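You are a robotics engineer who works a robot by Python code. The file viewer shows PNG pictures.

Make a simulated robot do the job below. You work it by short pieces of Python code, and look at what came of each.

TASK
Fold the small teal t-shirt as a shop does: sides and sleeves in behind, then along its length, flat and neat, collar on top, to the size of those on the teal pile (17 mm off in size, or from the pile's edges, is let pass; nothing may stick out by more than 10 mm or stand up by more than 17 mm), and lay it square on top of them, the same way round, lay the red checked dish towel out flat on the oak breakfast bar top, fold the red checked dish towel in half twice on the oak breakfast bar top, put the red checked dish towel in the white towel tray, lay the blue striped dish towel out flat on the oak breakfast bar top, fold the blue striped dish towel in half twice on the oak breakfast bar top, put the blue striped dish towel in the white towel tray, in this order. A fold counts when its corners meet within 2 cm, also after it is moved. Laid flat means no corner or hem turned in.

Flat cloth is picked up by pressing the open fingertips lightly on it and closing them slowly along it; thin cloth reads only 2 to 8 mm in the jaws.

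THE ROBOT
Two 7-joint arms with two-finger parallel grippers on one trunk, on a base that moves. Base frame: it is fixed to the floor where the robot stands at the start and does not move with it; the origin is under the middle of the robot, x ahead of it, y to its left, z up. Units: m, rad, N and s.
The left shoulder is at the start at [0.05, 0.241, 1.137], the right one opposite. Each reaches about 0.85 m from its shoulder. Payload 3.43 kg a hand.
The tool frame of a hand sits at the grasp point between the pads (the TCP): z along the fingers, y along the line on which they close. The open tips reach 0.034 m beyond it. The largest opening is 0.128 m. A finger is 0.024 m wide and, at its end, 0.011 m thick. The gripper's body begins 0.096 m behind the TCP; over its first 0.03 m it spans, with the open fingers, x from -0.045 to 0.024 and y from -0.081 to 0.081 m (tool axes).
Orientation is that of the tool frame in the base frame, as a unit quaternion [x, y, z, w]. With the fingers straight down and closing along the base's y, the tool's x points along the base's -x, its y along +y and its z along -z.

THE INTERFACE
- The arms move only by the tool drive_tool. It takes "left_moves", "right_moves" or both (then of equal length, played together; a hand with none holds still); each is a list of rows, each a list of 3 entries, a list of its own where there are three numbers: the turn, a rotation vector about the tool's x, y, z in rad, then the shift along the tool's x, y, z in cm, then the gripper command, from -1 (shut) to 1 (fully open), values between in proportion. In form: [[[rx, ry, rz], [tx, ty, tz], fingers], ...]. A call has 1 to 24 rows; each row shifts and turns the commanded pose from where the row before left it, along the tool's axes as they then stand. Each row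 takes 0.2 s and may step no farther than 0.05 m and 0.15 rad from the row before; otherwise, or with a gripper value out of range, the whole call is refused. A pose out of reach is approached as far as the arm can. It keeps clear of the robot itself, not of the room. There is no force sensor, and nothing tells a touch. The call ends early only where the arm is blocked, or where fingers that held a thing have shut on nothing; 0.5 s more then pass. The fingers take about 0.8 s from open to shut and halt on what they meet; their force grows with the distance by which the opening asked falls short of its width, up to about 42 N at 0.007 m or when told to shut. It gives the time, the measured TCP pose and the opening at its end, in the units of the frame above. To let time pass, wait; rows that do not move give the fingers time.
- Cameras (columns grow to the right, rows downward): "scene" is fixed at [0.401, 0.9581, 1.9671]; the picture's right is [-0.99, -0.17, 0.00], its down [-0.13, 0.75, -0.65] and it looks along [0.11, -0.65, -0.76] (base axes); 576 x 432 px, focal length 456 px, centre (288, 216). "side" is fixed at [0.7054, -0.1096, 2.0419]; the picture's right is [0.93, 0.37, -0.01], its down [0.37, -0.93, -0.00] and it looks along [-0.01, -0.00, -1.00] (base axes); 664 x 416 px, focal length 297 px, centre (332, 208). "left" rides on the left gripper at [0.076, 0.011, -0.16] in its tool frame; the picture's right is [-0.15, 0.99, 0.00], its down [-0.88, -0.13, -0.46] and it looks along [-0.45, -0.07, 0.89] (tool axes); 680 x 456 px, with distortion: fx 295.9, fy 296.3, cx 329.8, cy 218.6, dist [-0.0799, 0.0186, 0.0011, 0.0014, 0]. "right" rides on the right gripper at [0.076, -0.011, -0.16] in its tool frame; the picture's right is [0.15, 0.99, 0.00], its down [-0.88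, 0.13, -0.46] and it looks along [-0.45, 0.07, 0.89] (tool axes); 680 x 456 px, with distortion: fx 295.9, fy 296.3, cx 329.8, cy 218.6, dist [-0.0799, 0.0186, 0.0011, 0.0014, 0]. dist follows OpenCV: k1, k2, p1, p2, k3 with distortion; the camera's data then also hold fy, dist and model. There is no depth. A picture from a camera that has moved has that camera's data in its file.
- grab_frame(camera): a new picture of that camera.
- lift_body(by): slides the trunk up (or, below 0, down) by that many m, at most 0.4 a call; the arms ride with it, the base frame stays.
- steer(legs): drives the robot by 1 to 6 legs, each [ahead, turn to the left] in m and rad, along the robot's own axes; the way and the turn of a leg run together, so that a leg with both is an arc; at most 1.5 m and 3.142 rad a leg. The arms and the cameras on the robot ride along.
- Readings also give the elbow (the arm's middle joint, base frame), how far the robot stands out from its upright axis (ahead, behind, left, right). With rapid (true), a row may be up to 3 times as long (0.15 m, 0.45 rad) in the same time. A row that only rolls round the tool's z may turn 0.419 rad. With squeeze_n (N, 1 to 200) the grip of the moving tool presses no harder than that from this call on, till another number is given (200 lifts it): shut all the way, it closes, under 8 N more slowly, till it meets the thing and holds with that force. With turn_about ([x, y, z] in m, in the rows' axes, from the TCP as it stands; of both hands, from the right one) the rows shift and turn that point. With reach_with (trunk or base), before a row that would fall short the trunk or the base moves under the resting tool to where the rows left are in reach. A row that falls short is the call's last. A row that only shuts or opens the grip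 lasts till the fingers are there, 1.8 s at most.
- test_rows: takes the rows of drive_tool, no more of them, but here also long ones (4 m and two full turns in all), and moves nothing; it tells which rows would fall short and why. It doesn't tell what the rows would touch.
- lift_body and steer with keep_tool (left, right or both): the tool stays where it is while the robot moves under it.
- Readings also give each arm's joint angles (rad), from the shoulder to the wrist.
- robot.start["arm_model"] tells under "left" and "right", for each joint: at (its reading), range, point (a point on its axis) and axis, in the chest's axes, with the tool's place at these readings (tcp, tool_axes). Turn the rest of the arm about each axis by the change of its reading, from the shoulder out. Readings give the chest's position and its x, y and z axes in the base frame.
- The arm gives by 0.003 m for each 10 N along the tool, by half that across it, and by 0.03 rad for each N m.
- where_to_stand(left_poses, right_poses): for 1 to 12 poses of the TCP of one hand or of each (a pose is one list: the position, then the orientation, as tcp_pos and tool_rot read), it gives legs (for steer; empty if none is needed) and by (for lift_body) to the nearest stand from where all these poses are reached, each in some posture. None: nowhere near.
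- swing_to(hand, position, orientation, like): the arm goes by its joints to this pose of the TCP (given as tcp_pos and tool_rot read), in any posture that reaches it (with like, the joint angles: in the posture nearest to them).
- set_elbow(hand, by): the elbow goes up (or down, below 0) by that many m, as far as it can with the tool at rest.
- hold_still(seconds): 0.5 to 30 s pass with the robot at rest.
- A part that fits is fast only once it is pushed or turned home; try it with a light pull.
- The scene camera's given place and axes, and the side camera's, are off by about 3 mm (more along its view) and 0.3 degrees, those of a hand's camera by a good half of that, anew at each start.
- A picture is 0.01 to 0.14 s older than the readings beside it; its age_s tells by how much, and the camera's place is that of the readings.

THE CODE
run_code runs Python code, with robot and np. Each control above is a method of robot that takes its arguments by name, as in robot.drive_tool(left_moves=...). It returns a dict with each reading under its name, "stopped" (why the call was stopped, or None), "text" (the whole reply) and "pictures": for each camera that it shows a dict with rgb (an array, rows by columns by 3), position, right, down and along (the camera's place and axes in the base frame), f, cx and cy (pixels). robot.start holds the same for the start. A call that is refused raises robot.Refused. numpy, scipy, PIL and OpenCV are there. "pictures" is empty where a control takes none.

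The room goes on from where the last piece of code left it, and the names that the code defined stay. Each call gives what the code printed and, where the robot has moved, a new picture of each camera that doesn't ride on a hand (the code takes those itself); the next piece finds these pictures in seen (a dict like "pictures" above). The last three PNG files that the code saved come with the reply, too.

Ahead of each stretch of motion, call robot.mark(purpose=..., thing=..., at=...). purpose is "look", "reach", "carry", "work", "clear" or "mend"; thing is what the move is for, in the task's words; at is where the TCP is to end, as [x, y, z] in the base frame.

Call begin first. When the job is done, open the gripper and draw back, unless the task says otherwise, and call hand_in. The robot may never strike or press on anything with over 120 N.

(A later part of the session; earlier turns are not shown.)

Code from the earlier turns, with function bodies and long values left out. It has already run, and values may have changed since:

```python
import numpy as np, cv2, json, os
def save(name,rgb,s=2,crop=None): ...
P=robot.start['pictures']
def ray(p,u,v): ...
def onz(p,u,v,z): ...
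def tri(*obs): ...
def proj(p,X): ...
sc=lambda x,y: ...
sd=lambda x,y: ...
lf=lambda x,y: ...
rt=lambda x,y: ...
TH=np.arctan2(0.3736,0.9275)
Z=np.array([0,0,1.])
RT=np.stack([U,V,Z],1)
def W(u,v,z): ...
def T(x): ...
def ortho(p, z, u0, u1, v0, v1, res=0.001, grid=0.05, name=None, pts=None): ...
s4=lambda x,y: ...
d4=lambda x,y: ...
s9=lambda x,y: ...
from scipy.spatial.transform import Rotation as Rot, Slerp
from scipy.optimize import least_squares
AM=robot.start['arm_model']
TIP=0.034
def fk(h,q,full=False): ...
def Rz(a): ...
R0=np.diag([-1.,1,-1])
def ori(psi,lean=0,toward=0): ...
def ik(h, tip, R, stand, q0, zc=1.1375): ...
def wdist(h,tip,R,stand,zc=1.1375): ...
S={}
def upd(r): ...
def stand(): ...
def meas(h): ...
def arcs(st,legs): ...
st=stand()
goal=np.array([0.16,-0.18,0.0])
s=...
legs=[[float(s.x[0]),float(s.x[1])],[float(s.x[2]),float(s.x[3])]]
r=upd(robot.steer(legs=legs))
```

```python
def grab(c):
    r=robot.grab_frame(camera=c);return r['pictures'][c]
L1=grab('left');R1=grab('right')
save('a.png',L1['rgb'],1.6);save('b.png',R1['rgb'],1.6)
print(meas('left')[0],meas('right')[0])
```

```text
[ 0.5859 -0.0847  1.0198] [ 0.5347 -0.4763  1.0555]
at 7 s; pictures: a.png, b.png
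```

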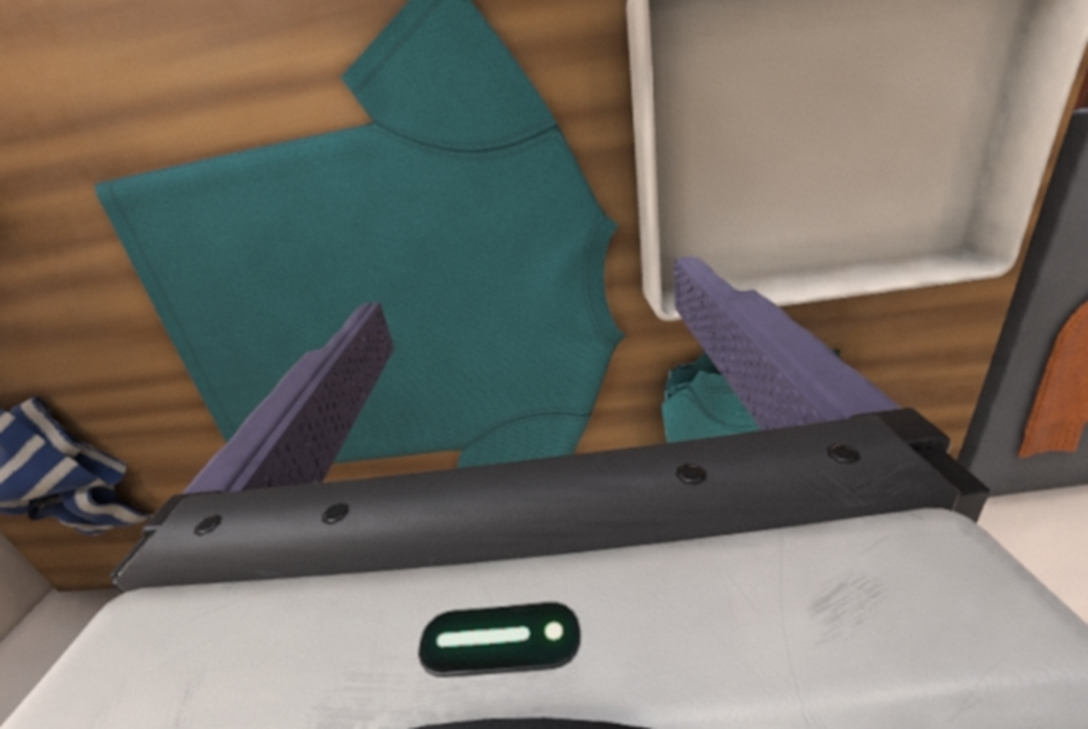

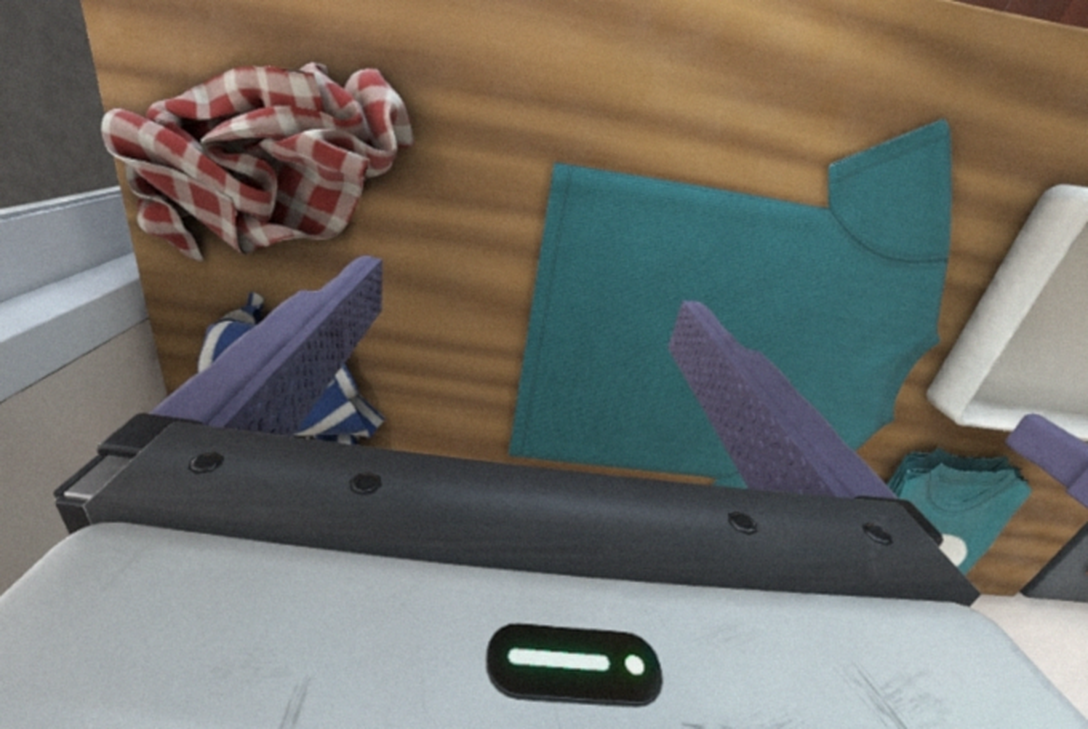

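```python
def px(p,x,y,s=1.6,o=(0,0)): return (p,o[0]+x/s-.5,o[1]+y/s-.5)
for n,a,b in [('hem near',(95,186),(555,163)),('slv low',(342,76),(829,165)),('pit',(373,123),(830,208)),('neck near',(617,228),(937,346)),('neck far',(624,338),(893,421))]:
    x,e=tri(px(L1,*a),px(R1,*b));print(n,T(x),e)
print('slv tip',T(onz(*px(R1,946,118),0.803)),'hem far',T(onz(*px(R1,509,455),0.803)))
HANDS=('left','right')
CMD={}
def sync(h=None):
    for k in ([h] if h else HANDS):
        p,R=meas(k);CMD[k]=(p,R,CMD[k][2] if k in CMD else 0.128)
sync()
def ease(n,kind='io'):
    t=np.arange(1,n+1)/n
    return {'io':0.5*(t*t*(3-2*t))+0.5*t,'s':t*t*(3-2*t),'l':t,'i':t*t*0.5+0.5*t,'o':1-((1-t)**2*0.5+0.5*(1-t))}[kind]
def seg(a,p=None,R=None,w=None,n=5,kind='io',arc=0,via=None):
    """poses (tip,R,width) from a to the goal; arc lifts the middle; via: a rotation to pass (for turns near 180 deg)"""
    p=a[0] if p is None else np.array(p,float);R=a[1] if R is None else R;w=a[2] if w is None else w
    sl=Slerp([0,1],Rot.from_matrix([a[1],R])) if via is None else Slerp([0,.5,1],Rot.from_matrix([a[1],via,R]))
    out=[]
    for s in np.clip(ease(n,kind),0,1):
        out.append((a[0]+(p-a[0])*s+Z*arc*np.sin(np.pi*s),sl(s).as_matrix(),a[2]+(w-a[2])*s))
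    return out
def rows(a,poses):
    out=[];p0=a[0]-TIP*a[1][:,2];Ra=a[1]
    for tip,R,w in poses:
        p=tip-TIP*R[:,2]
        out.append([Rot.from_matrix(Ra.T@R).as_rotvec().tolist(),(Ra.T@(p-p0)*100).tolist(),float(np.clip(w/0.064-1,-1,1))])
        p0,Ra=p,R
    return out
def lim(rw):
    return round(max(np.linalg.norm(r[0]) for r in rw),3),round(max(np.linalg.norm(r[1]) for r in rw),2)
def test(left=None,right=None,start=None):
    kw={}
    for h,ps in (('left',left),('right',right)):
        if ps:
            idx=np.unique(np.linspace(0,len(ps)-1,min(24,len(ps))).round().astype(int))
            kw[h+'_moves']=rows(CMD[h],[ps[i] for i in idx]);print(h,len(ps),'rows; max step',lim(rows(CMD[h],ps)))
    print(robot.test_rows(**kw)['text'])
def status():
    for h in HANDS:
        p,R=meas(h)
        print(h,'tip',p,'err mm',((p-CMD[h][0])*1000).round(1),'rot err',Rot.from_matrix(R@CMD[h][1].T).as_rotvec().round(3),'w',S[h+'_gripper_width'],'q',S[h+'_joint angles'],'elb',T(S[h+'_elbow']).round(2))
    print('stand',stand(),'chest z',S['chest position'][2],'t',S['t'])
def go(left=None,right=None,quiet=False,**kw0):
    n=max(len(left or []),len(right or []))
    for i in range(0,n,24):
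        kw=dict(kw0);new={}
        for h,ps in (('left',left),('right',right)):
            if ps:
                ps=ps+[ps[-1]]*(n-len(ps));kw[h+'_moves']=rows(CMD[h],ps[i:i+24]);new[h]=ps[i:i+24][-1]
        r=upd(robot.drive_tool(**kw));CMD.update(new)
        if r['stopped']:
            print('STOPPED',r['stopped']);status();sync();raise RuntimeError('stopped')
    if not quiet: status()
    return r
def mark(purpose,thing,tip): robot.mark(purpose=purpose,thing=thing,at=(W(*tip)+Z*TIP).round(4).tolist())
lp=seg(CMD['left'],(0.43,-0.13,0.86),ori(180),0.044,n=24,kind='l',via=ori(90))
rp=seg(CMD['right'],(0.525,-0.443,0.86),ori(-90),0.040,n=24)
test(lp,rp)
```

```text
hem near [ 0.4984 -0.4589  0.8035] [0.0026, 0.0026]
slv low [ 0.4584 -0.2129  0.8042] [0.0018, 0.0018]
pit [ 0.495  -0.1973  0.806 ] [0.0023, 0.0023]
neck near [ 0.6108 -0.012   0.8058] [0.0005, 0.0005]
neck far [ 0.7141 -0.0122  0.8063] [0.0018, 0.0018]
slv tip [ 0.3995 -0.121   0.803 ] hem far [ 0.8264 -0.4573  0.803 ]
left 24 rows; max step (np.float64(0.131), np.float64(0.95))
right 24 rows; max step (np.float64(0.082), np.float64(1.03))
every row is in reach
at 7 s; pictures: scene, side
```

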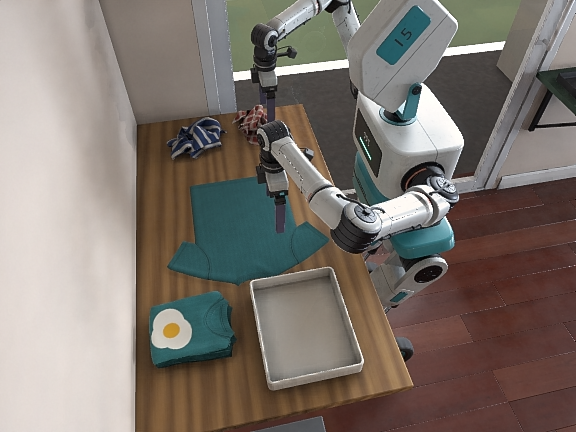

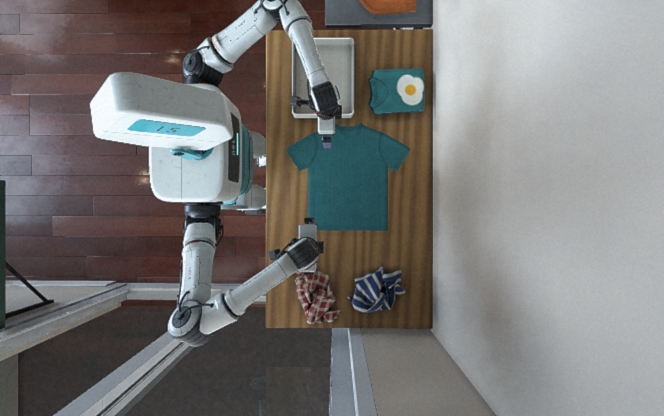

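```python
lp=seg(CMD['left'],(0.432,-0.137,0.83),ori(180),0.040,n=24,kind='l',via=ori(90),arc=0.03)
rp=seg(CMD['right'],(0.526,-0.443,0.83),ori(-90),0.038,n=24)
mark('reach','small teal t-shirt',(0.432,-0.137,0.803))
go(lp,rp)
L2=grab('left');R2=grab('right')
save('a.png',L2['rgb'],1.6);save('b.png',R2['rgb'],1.6)
```

```text
left tip [ 0.4316 -0.1364  0.8298] err mm [-0.4  0.6 -0.2] rot err [-0.002  0.002 -0.001] w 0.0401 q [2.059, 0.209, -2.119, 2.25, -1.419, 0.948, 1.859] elb [0.48 0.11 1.27]
right tip [ 0.526  -0.4427  0.83  ] err mm [0.  0.3 0. ] rot err [-0.002  0.003 -0.003] w 0.037 q [-0.805, 2.381, 0.48, 2.159, -1.328, 0.899, -0.56] elb [ 0.38 -0.63  1.28]
stand [ 0.1573 -0.1846 -0.0049] chest z 1.137 t 12.7
at 13 s; pictures: scene, side, a.png, b.png
```

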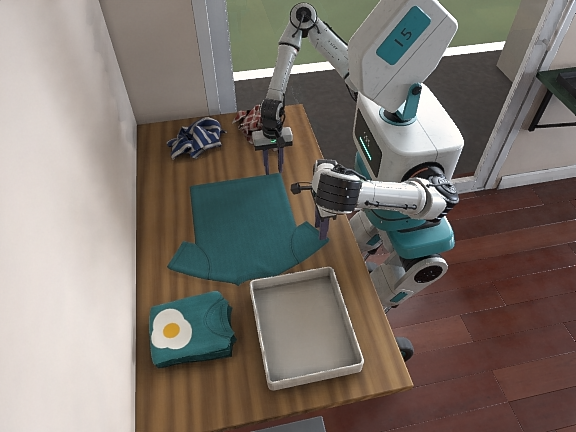

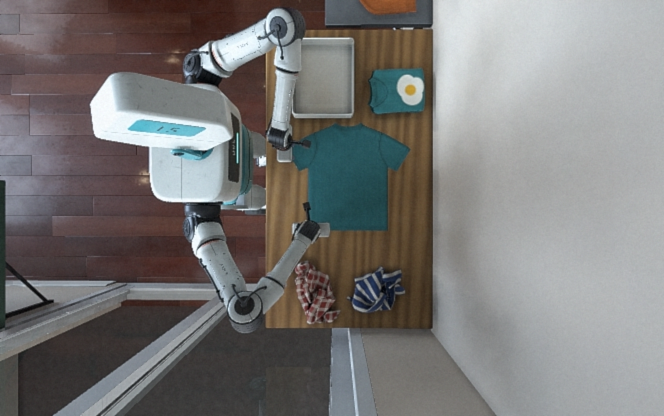

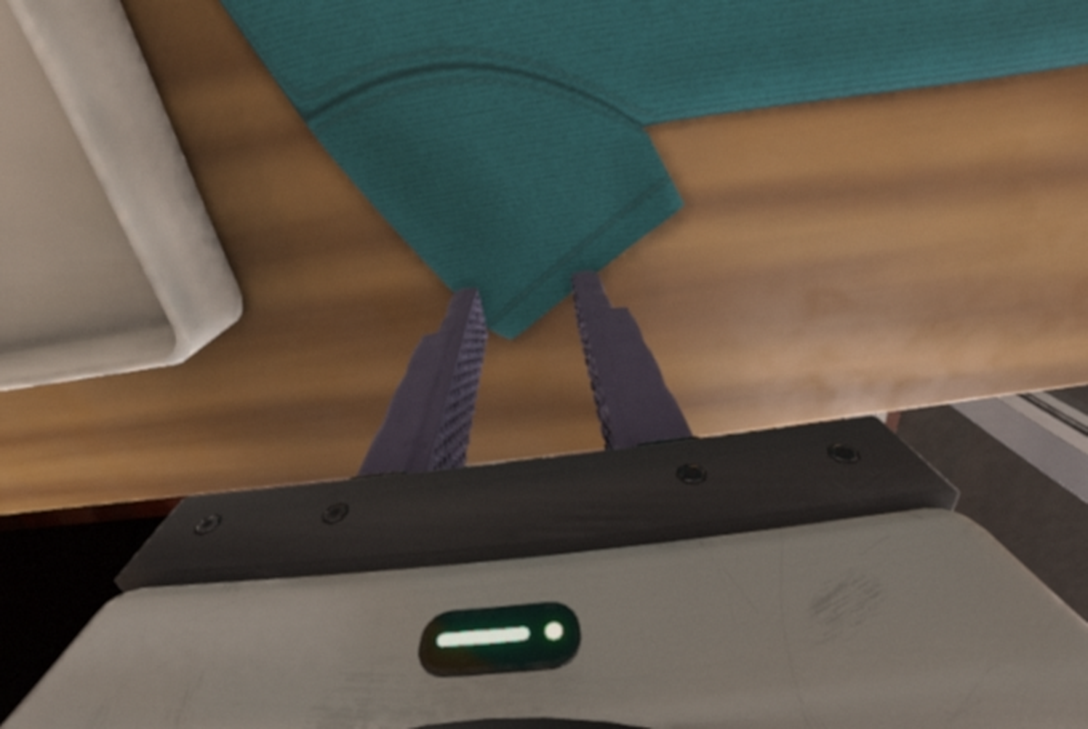

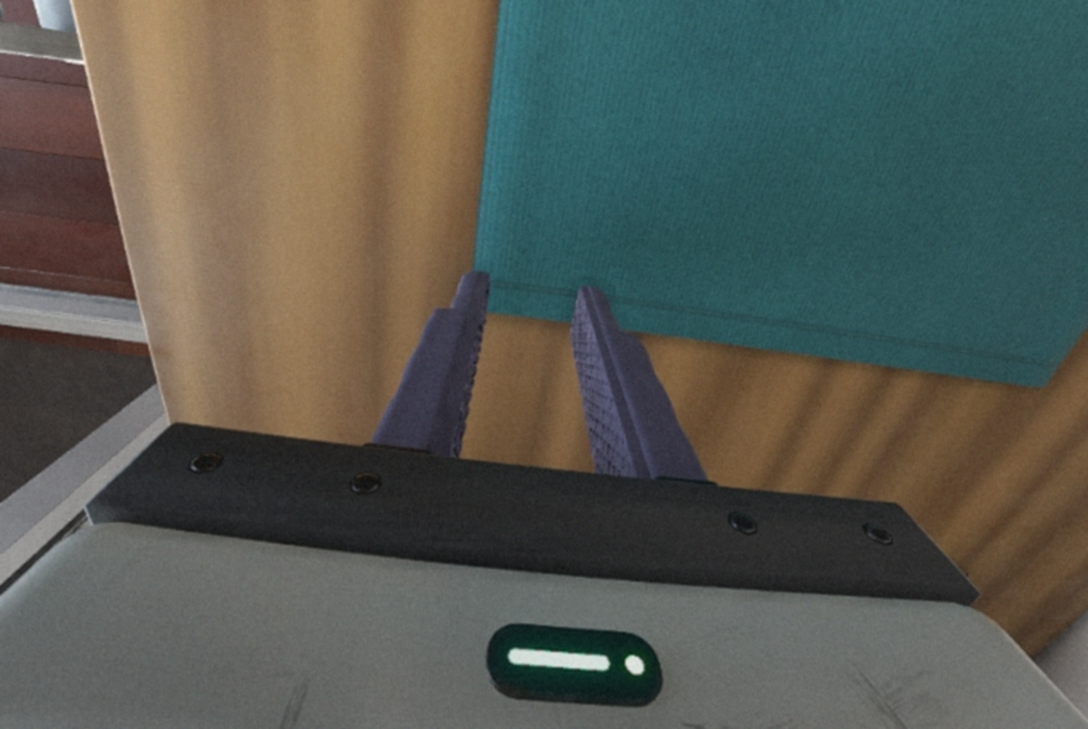

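```python
for n,obs in [('slv low',[px(L2,683,205),px(L1,342,76),px(R1,829,165)]),('slv tip',[px(L2,509,340),px(R1,946,118)]),('hem far',[px(R2,1045,387),px(R1,509,455)])]:
    x,e=tri(*obs);print(n,T(x),e)
print('side edge',T(onz(*px(R2,477,260),0.803)),'hem',T(onz(*px(R2,520,316),0.803)))
go(seg(CMD['left'],(0.432,-0.137,0.802),n=5,kind='o'),seg(CMD['right'],(0.524,-0.443,0.802),n=5,kind='o'))
```

```text
slv low [ 0.4587 -0.2127  0.8037] [0.0008, 0.0015, 0.0022]
slv tip [ 0.4008 -0.1215  0.8021] [0.0016, 0.0016]
hem far [ 0.8241 -0.4566  0.8074] [0.0014, 0.0014]
side edge [ 0.4997 -0.4344  0.803 ] hem [ 0.5241 -0.4602  0.803 ]
left tip [ 0.4319 -0.1366  0.8027] err mm [-0.1  0.4  0.7] rot err [-0.002  0.002 -0.003] w 0.0401 q [2.011, 0.166, -2.185, 2.231, -1.51, 0.895, 1.906] elb [0.49 0.09 1.26]
right tip [ 0.5247 -0.443   0.803 ] err mm [ 0.7 -0.   1. ] rot err [-0.002  0.003 -0.003] w 0.037 q [-0.881, 2.407, 0.457, 2.147, -1.401, 0.827, -0.511] elb [ 0.4  -0.63  1.27]
stand [ 0.1573 -0.1846 -0.0049] chest z 1.1382 t 14.0
at 14 s; pictures: scene, side
```

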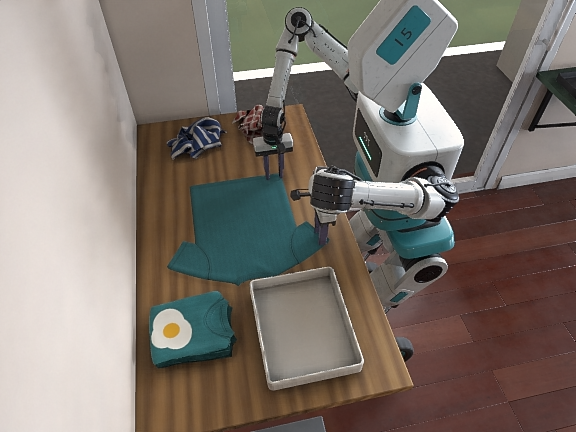

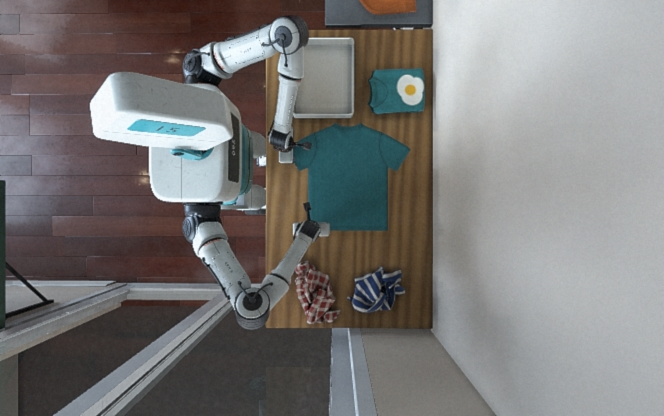

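```python
go(seg(CMD['left'],(0.432,-0.137,0.7995),n=2),seg(CMD['right'],(0.524,-0.443,0.7995),n=2))
def handpics(s=2.5,crop=(200,60,480,280)):
    L=grab('left');R=grab('right')
    a=np.hstack([L['rgb'][crop[1]:crop[3],crop[0]:crop[2]],R['rgb'][crop[1]:crop[3],crop[0]:crop[2]]])
    save('h.png',a,s);return L,R
L3,R3=handpics()
```

```text
left tip [ 0.4318 -0.1367  0.8024] err mm [-0.2  0.3  2.9] rot err [-0.004  0.001 -0.003] w 0.0401 q [2.009, 0.166, -2.187, 2.231, -1.515, 0.894, 1.908] elb [0.49 0.09 1.26]
right tip [ 0.5248 -0.443   0.8024] err mm [0.8 0.  2.9] rot err [-0.004 -0.001 -0.003] w 0.0369 q [-0.883, 2.409, 0.456, 2.147, -1.41, 0.824, -0.506] elb [ 0.4  -0.63  1.27]
stand [ 0.1573 -0.1846 -0.0049] chest z 1.1383 t 14.5
at 15 s; pictures: scene, side, h.png
```

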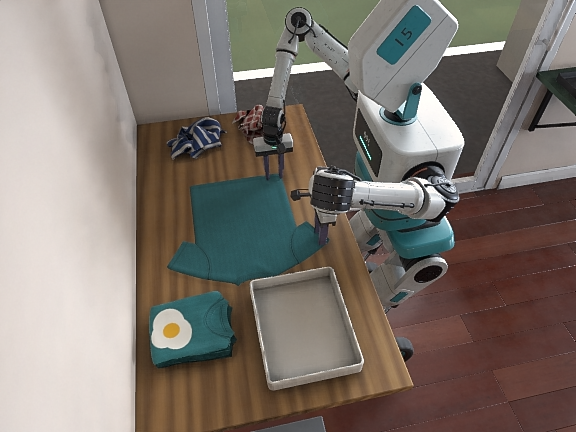

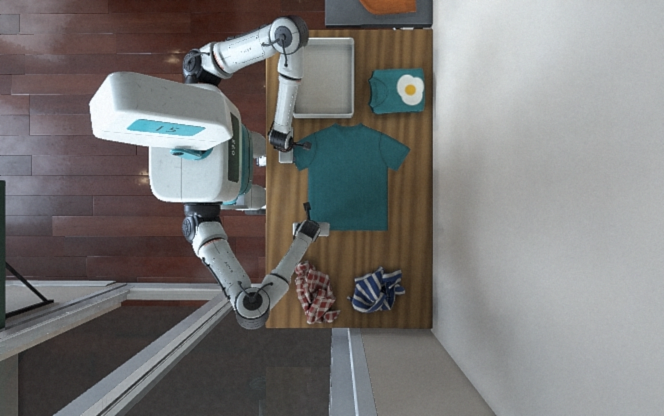

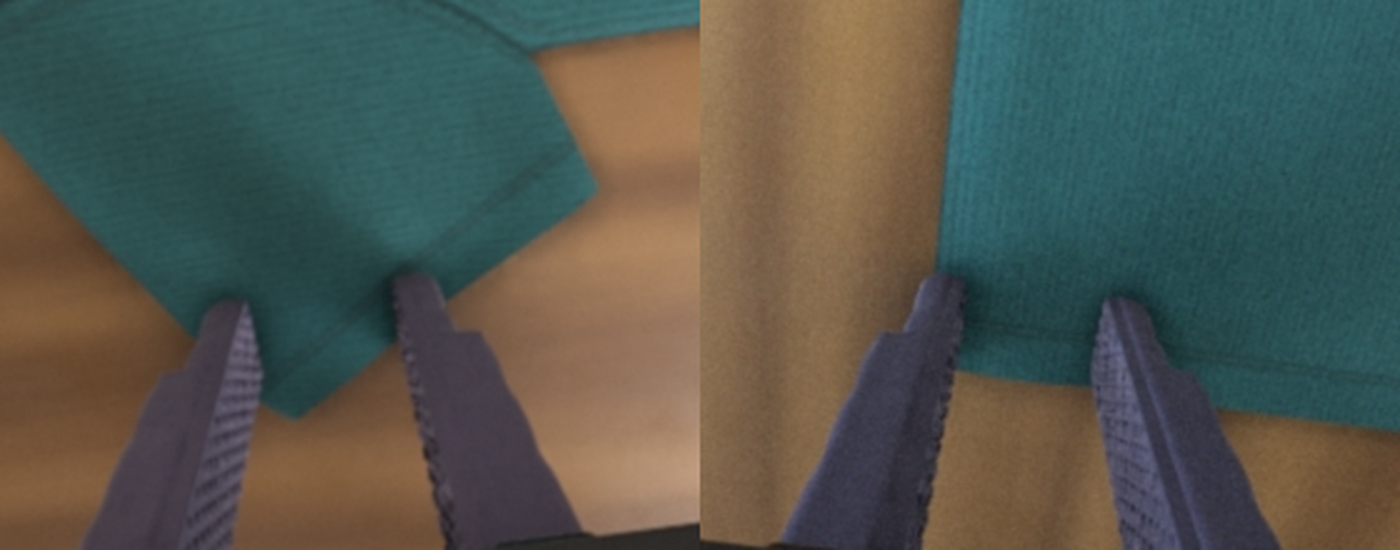

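```python
mark('reach','small teal t-shirt',(0.432,-0.137,0.801))
lp=seg(CMD['left'],(0.432,-0.137,0.801),w=0.0,n=8,kind='l');lp+=[lp[-1]]*2
rp=seg(CMD['right'],(0.540,-0.443,0.801),w=0.0,n=8,kind='l');rp+=[rp[-1]]*2
go(lp,rp)
L3,R3=handpics()
```

```text
left tip [ 0.4323 -0.137   0.8025] err mm [0.3 0.  1.5] rot err [-0.003 -0.004 -0.005] w 0.0034 q [2.011, 0.162, -2.185, 2.232, -1.517, 0.895, 1.913] elb [0.49 0.09 1.26]
right tip [ 0.5395 -0.4429  0.8028] err mm [-0.5  0.1  1.8] rot err [ 0.001 -0.002 -0.   ] w 0.0036 q [-0.904, 2.417, 0.476, 2.093, -1.37, 0.833, -0.557] elb [ 0.4  -0.62  1.27]
stand [ 0.1573 -0.1846 -0.0049] chest z 1.138 t 16.6
at 17 s; pictures: scene, side, h.png
```

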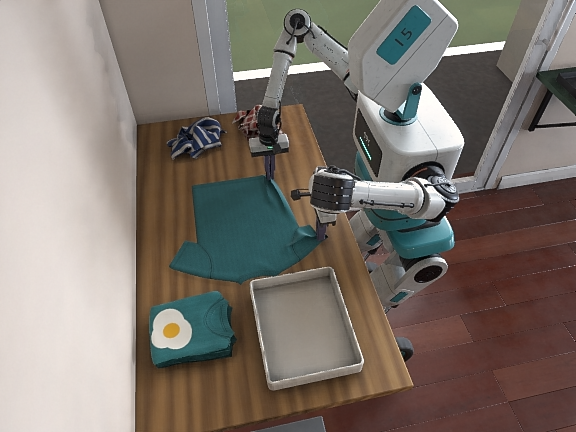

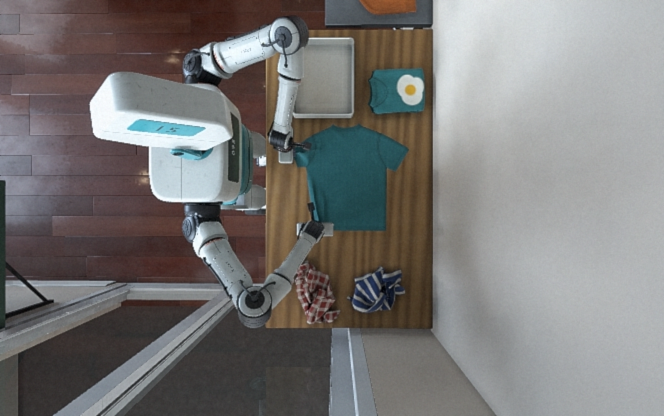

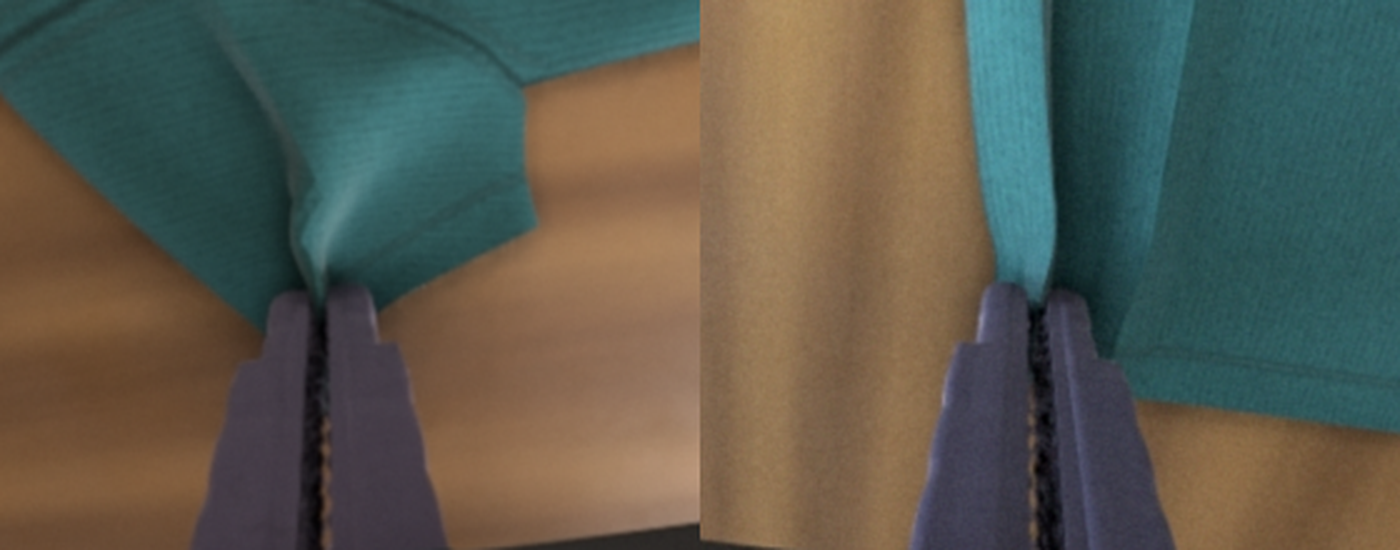

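```python
ZT=0.802
def views(u0=0.33,u1=1.0,v0=-0.55,v1=0.08,res=0.0007,z=ZT,pts=None,cams=('side','scene'),grid=0.05):
    out={}
    for c,nm in zip(cams,('a.png','b.png','c.png')):
        ps=[grab(c) for _ in range(3 if c in('side','scene') else 1)]
        p=dict(ps[0]);p['rgb']=np.mean([q['rgb'] for q in ps],0).round().astype(np.uint8)
        ortho(p,z,u0,u1,v0,v1,res,grid,name=nm,pts=pts);out[c]=p
    return out
Vw=views()
save('c.png',np.hstack([L3['rgb'][:300],R3['rgb'][:300]]),1.2)
```

```text
at 17 s; pictures: a.png, b.png, c.png
```

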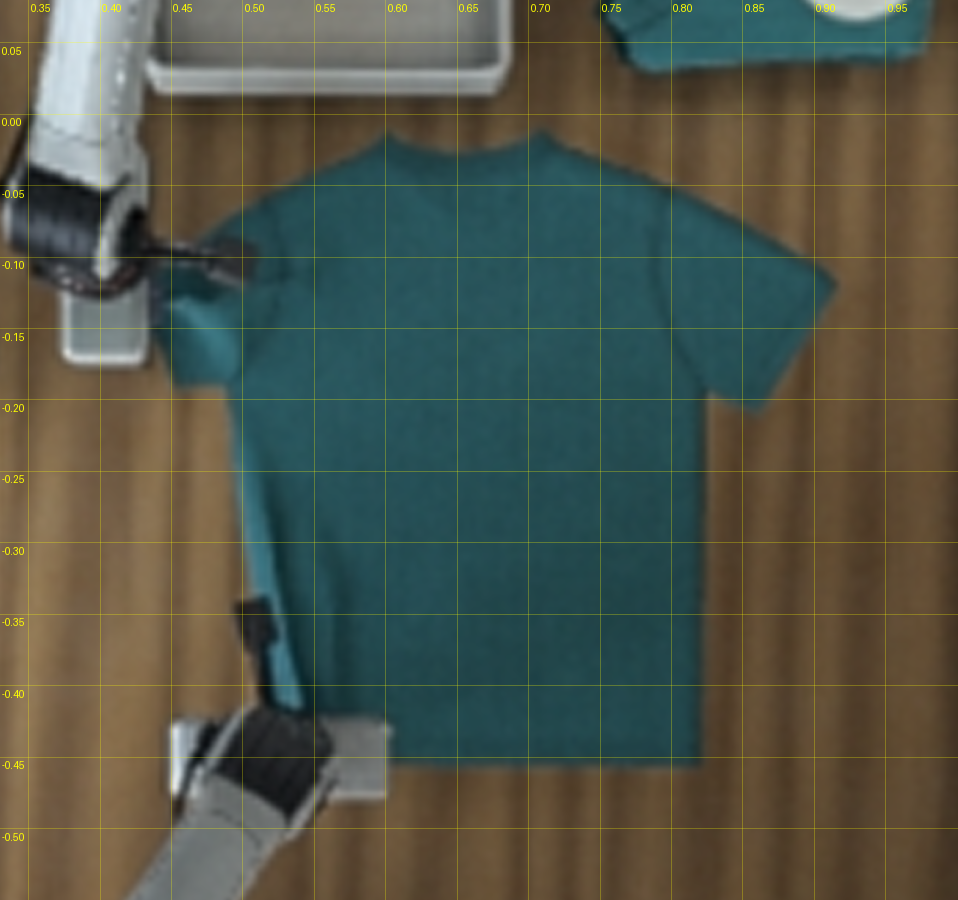

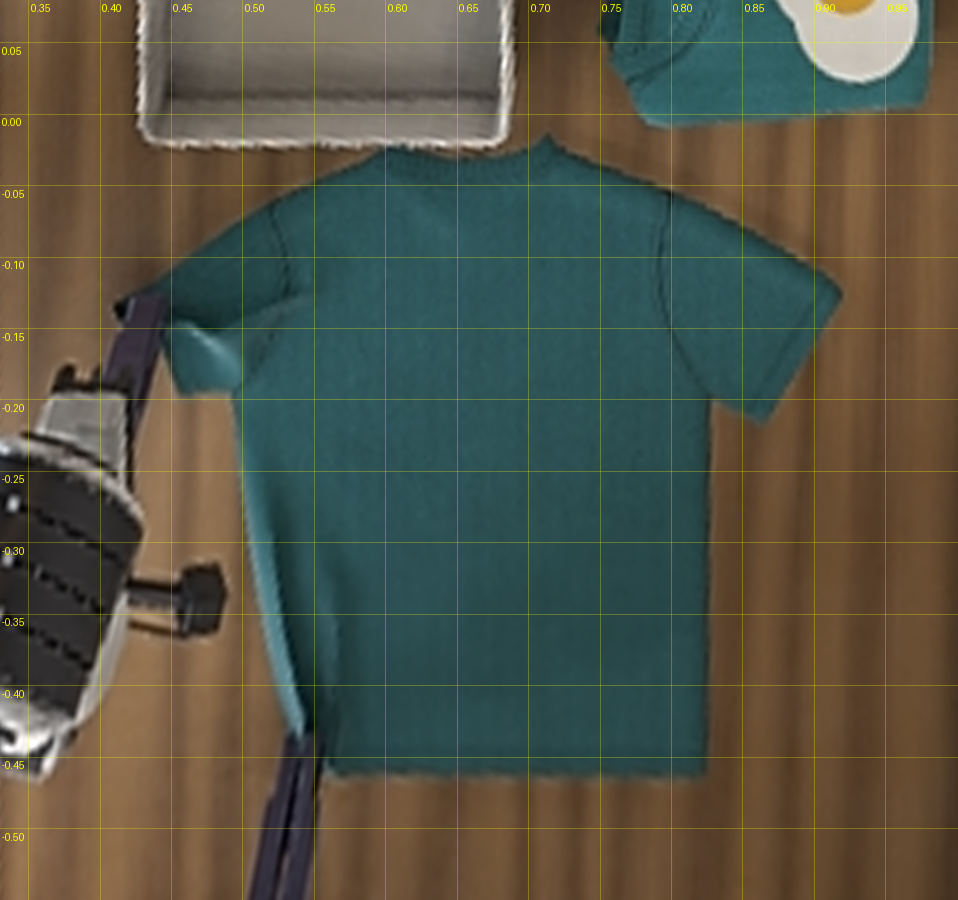

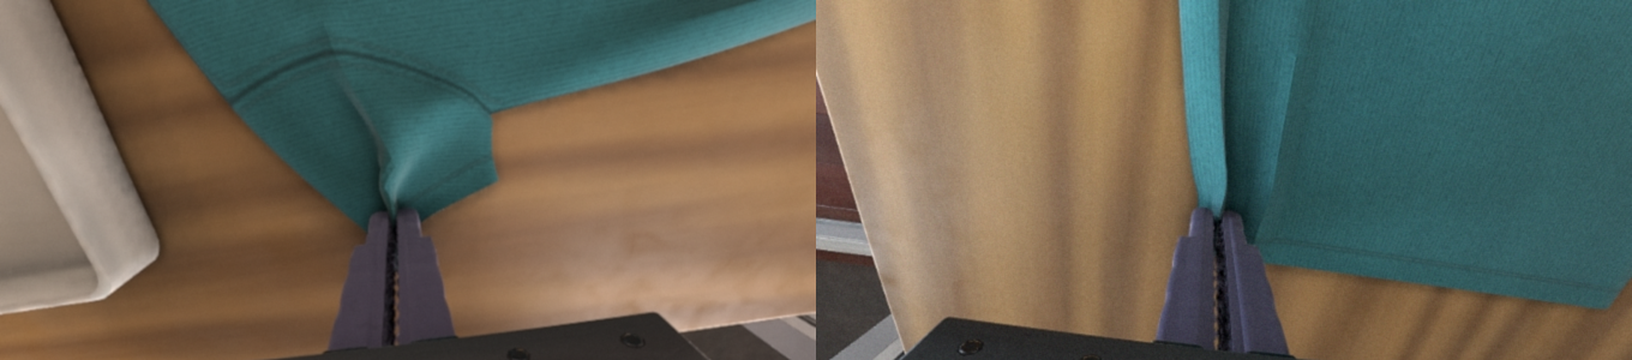

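```python
UF=0.5675
def nearpose(th):
    s=th/np.pi
    l=(np.array([UF-0.012-0.1235*np.cos(th)*(1-0.05*s),-0.137,0.801+0.105*np.sin(th)+0.012*s]),ori(180,12*s,180),0.0)
    r=(np.array([UF-0.0275*np.cos(th)-0.003*s,-0.443,0.801+0.022*np.sin(th)+0.012*s]),ori(-90,28*s,180),0.0)
    return l,r
ths=ease(16)*np.radians(150)
lp=[nearpose(t)[0] for t in ths];rp=[nearpose(t)[1] for t in ths]
test(lp,rp)
mark('work','small teal t-shirt',nearpose(np.pi)[0][0])
go(lp,rp)
Vw=views()
L3,R3=handpics(1.2,(0,0,680,300))
```

```text
left 16 rows; max step (np.float64(0.014), np.float64(2.51))
right 16 rows; max step (np.float64(0.032), np.float64(0.65))
right hand would fall short: row 14, 15 (row 14: joint 1, 2 at its end (1 is at the shoulder); short by 0.004 m and 0.017 rad; another posture of the arm reaches the last pose; with reach_with the robot looks for a place from which the rows are in reach)
left tip [ 0.6431 -0.1366  0.881 ] err mm [-14.9   0.4  17.5] rot err [ 0.002 -0.018 -0.004] w 0.0034 q [1.862, 0.173, -2.014, 1.262, -1.035, 1.398, 0.939] elb [0.51 0.09 1.22]
right tip [ 0.5826 -0.4436  0.8272] err mm [-6.2 -0.6  5.2] rot err [ 0.004 -0.055 -0.004] w 0.0034 q [-1.162, 2.557, 0.717, 1.501, -0.908, 1.311, -1.019] elb [ 0.46 -0.58  1.23]
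stand [ 0.1573 -0.1846 -0.0049] chest z 1.1383 t 20.1
at 20 s; pictures: scene, side, a.png, b.png, h.png
```

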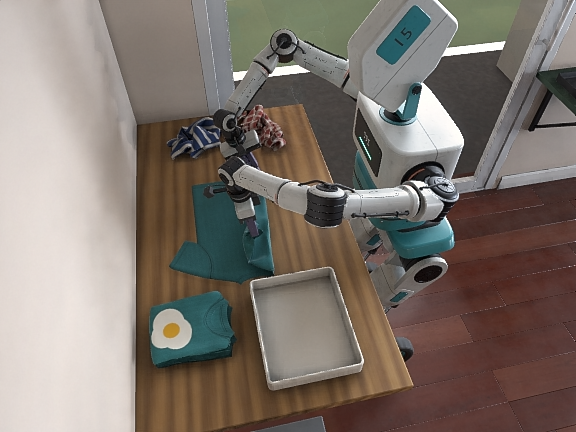

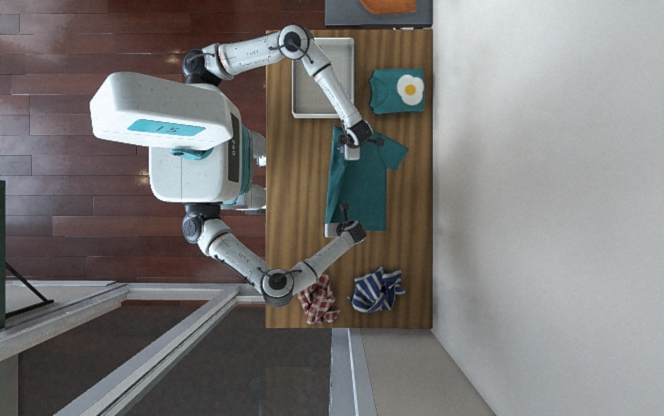

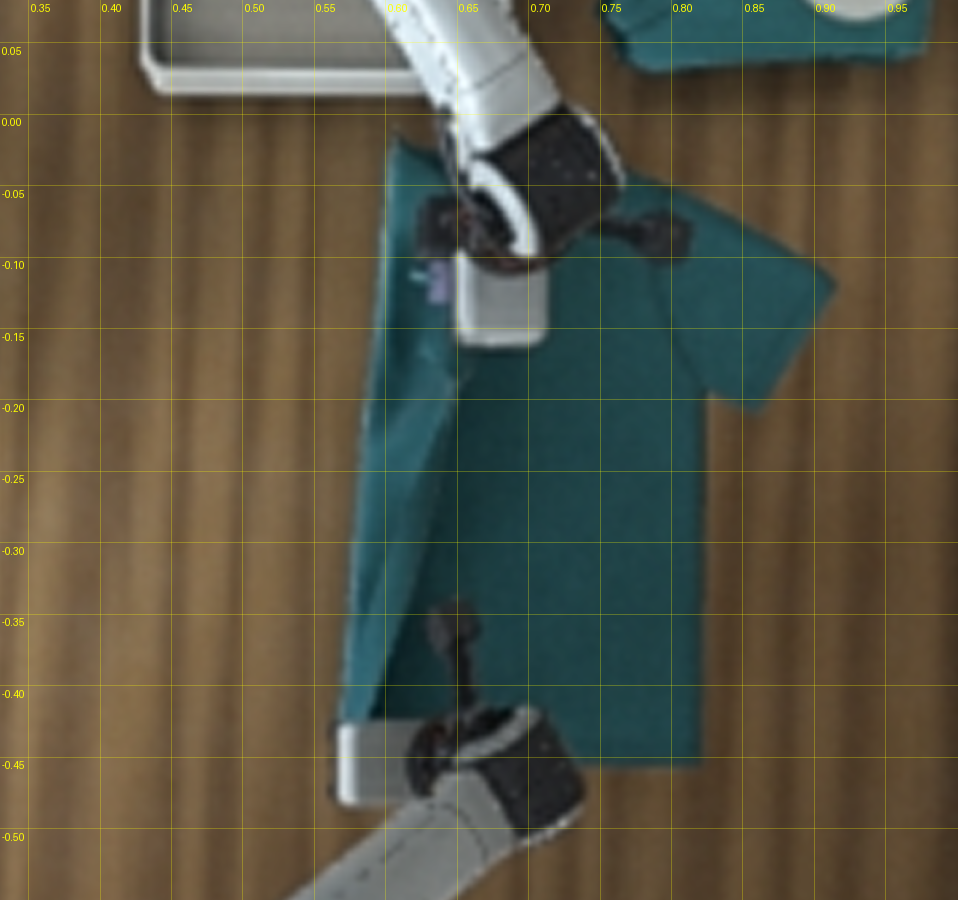

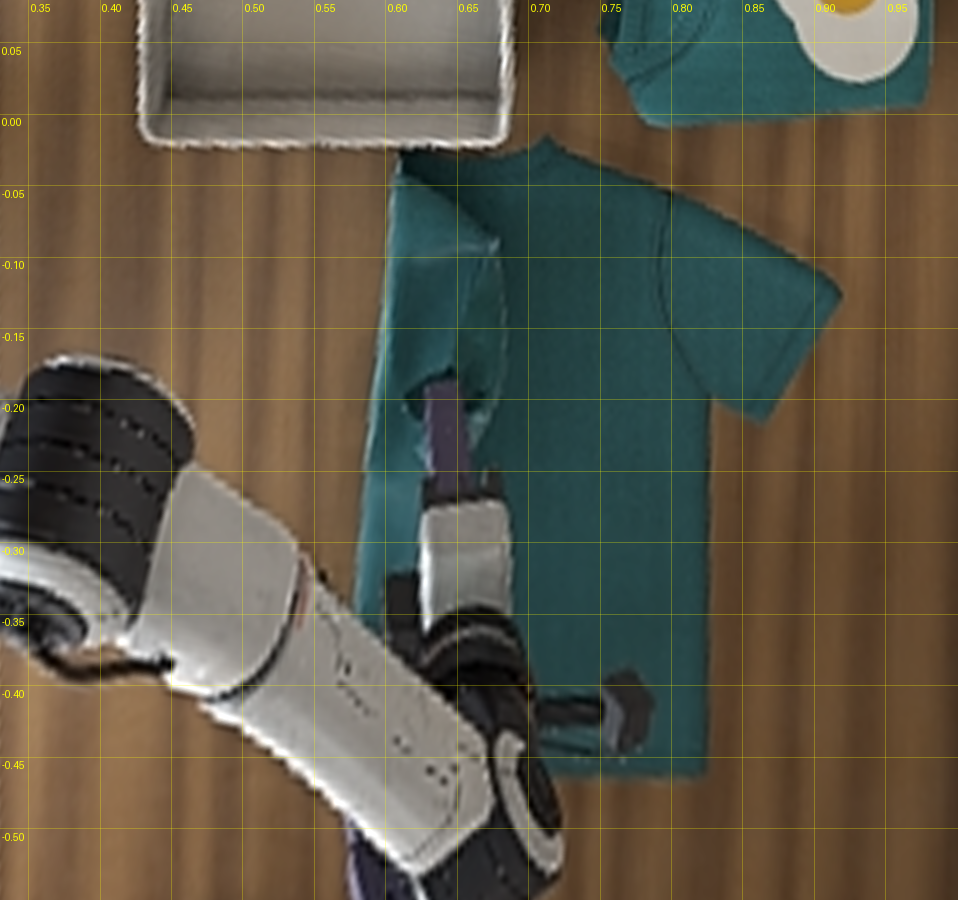

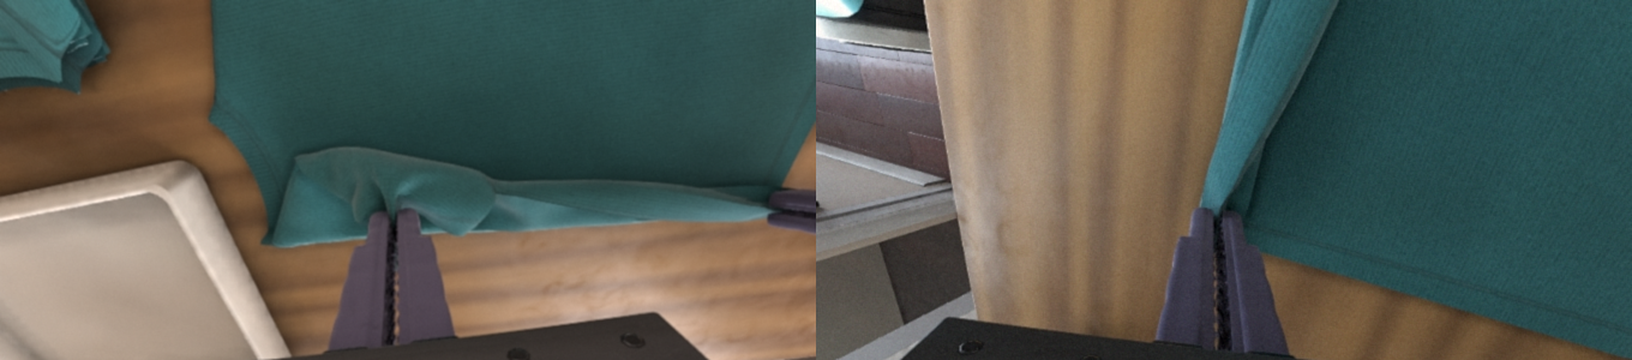

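```python
print(r['text'][:0]); 
def check(left=None,right=None):
    kw={}
    for h,ps in (('left',left),('right',right)):
        if ps:
            n=max(len(left or []),len(right or []));ps=ps+[ps[-1]]*(n-len(ps))
            idx=np.unique(np.linspace(0,n-1,min(24,n)).round().astype(int))
            kw[h+'_moves']=rows(CMD[h],[ps[i] for i in idx])
    return robot.test_rows(**kw)['text']
def go(left=None,right=None,quiet=False,nocheck=False,**kw0):
    if not nocheck:
        t=check(left,right)
        if 'every row is in reach' not in t: raise RuntimeError('not run: '+t)
    n=max(len(left or []),len(right or []))
    for i in range(0,n,24):
        kw=dict(kw0);new={}
        for h,ps in (('left',left),('right',right)):
            if ps:
                ps=ps+[ps[-1]]*(n-len(ps));kw[h+'_moves']=rows(CMD[h],ps[i:i+24]);new[h]=ps[i:i+24][-1]
        r=upd(robot.drive_tool(**kw));CMD.update(new)
        extra=[l for l in r['text'].split('\n') if l.split(':')[0] not in S]
        if extra: print('NOTE',extra)
        off=max(np.linalg.norm(meas(h)[0]-CMD[h][0]) for h in new)
        if r['stopped'] or off>0.012:
            print('STOPPED',r['stopped'],off);status();sync();raise RuntimeError('stopped')
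    if not quiet: status()
    return r
sync()
lp=seg(CMD['left'],(0.622,-0.137,0.868),ori(180,26,180),n=6)
rp=seg(CMD['right'],(0.597,-0.443,0.822),ori(-90,14,180),n=6)
print(check(lp,rp))
go(lp,rp)
Vw=views()
L3,R3=handpics(1.2,(0,0,680,300))
```

```text
every row is in reach
left tip [ 0.6215 -0.1378  0.8682] err mm [-0.5 -0.8  0.2] rot err [-0.002  0.001 -0.   ] w 0.0034 q [1.702, 0.051, -1.986, 0.89, -0.888, 1.674, 0.752] elb [0.52 0.05 1.17]
right tip [ 0.5973 -0.4427  0.8217] err mm [ 0.3  0.3 -0.3] rot err [-0.002 -0.001  0.001] w 0.0034 q [-1.127, 2.541, 0.7, 1.571, -0.979, 1.203, -0.967] elb [ 0.45 -0.59  1.24]
stand [ 0.1573 -0.1846 -0.0049] chest z 1.1384 t 21.9
at 22 s; pictures: scene, side, a.png, b.png, h.png
```

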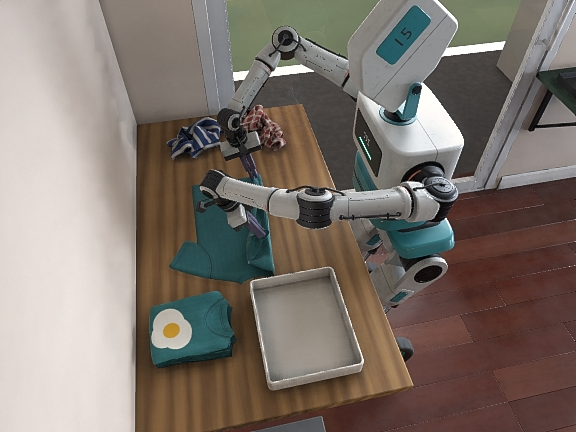

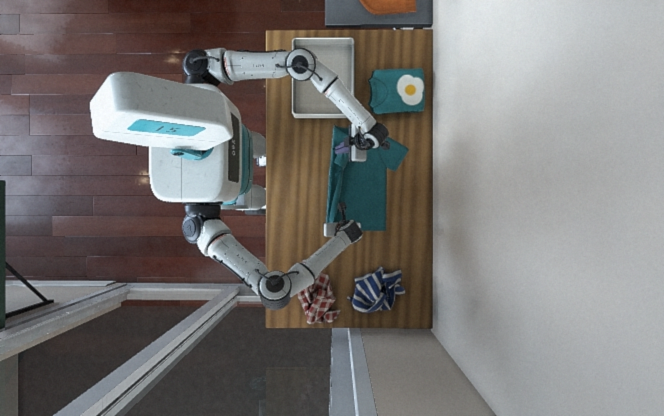

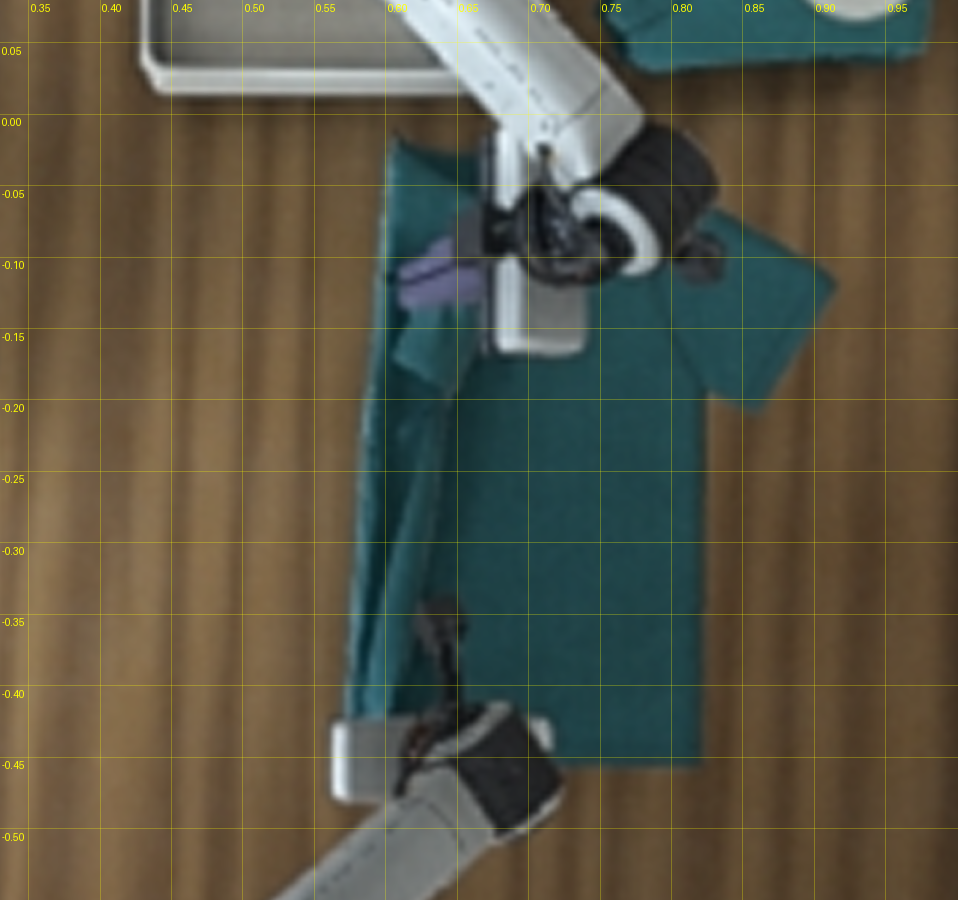

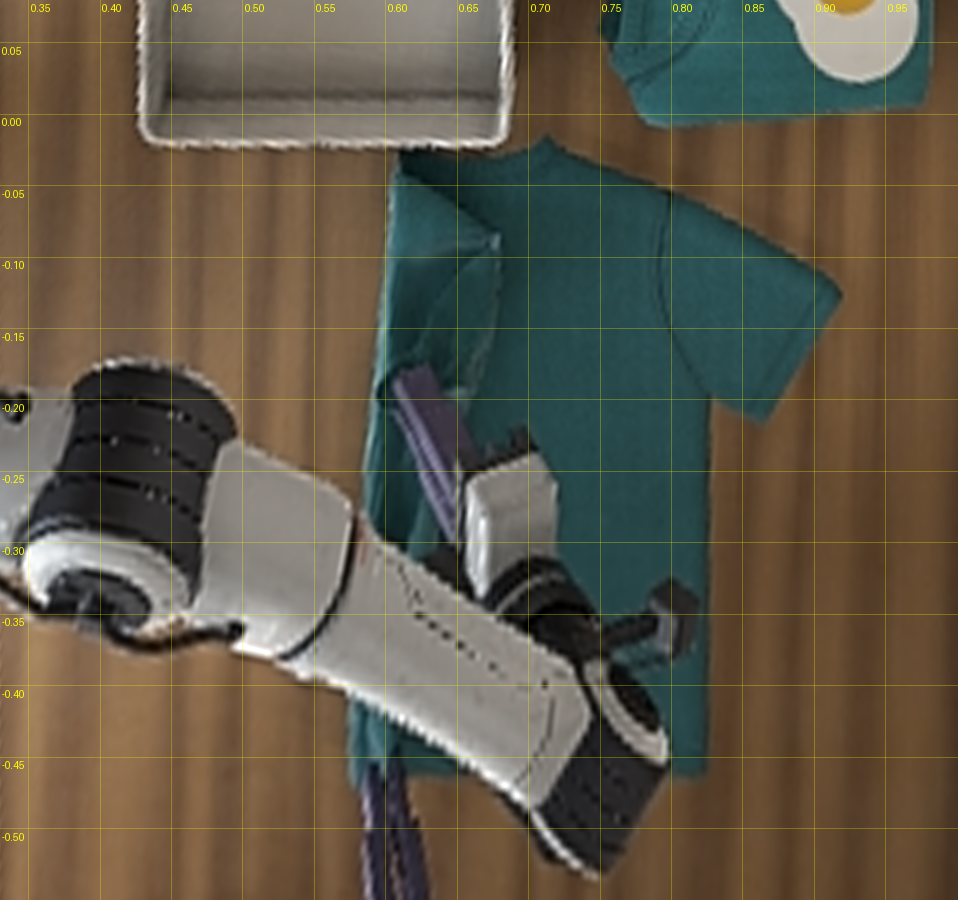

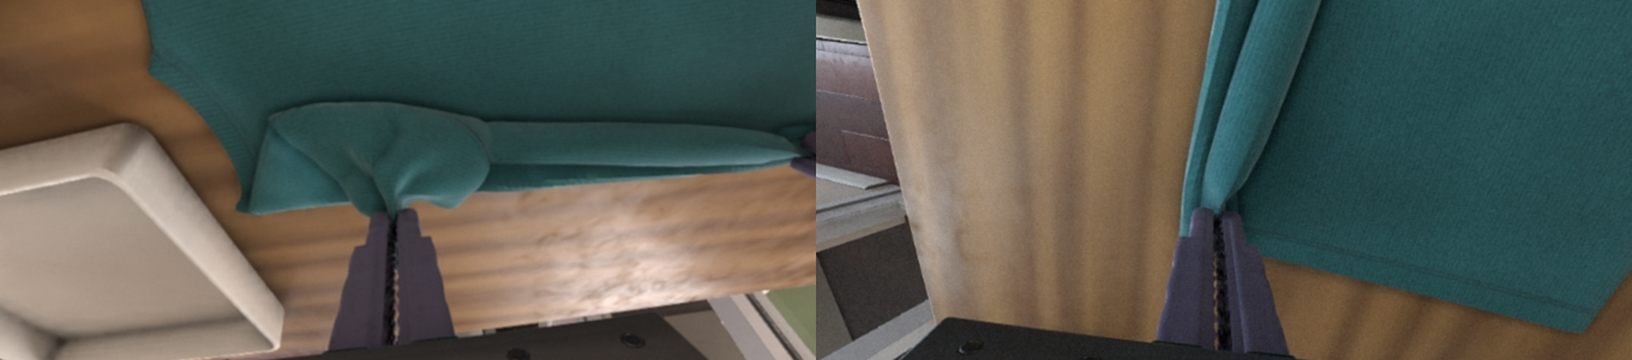

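```python
def op(p,x,y,u0=0.33,v1=0.08,res=0.0007,z=ZT):
    uv=proj(p,W(u0+x*res,v1-y*res,z));return (p,uv[0],uv[1])
x,e=tri(op(Vw['scene'],499,237),px(L3,270,116,1.2));print('bulge corner',T(x),e)
x,e=tri(op(Vw['side'],395,135),px(L3,238,210,1.2));print('neck tip',T(x),e)
x,e=tri(op(Vw['scene'],400,175),px(L3,250,212,1.2));print('fold top corner',T(x),e)
save('a.png',L3['rgb'],3,(150,40,520,240))
save('b.png',Vw['scene']['rgb'],8,(220,200,300,295))
save('c.png',R3['rgb'],2,(150,0,520,300))
```

```text
bulge corner [ 0.6782 -0.0751  0.8189] [0.002, 0.002]
neck tip [ 0.606  -0.0187  0.8132] [0.0013, 0.0013]
fold top corner [ 0.6103 -0.0317  0.8202] [0.0019, 0.0019]
at 22 s; pictures: a.png, b.png, c.png
```

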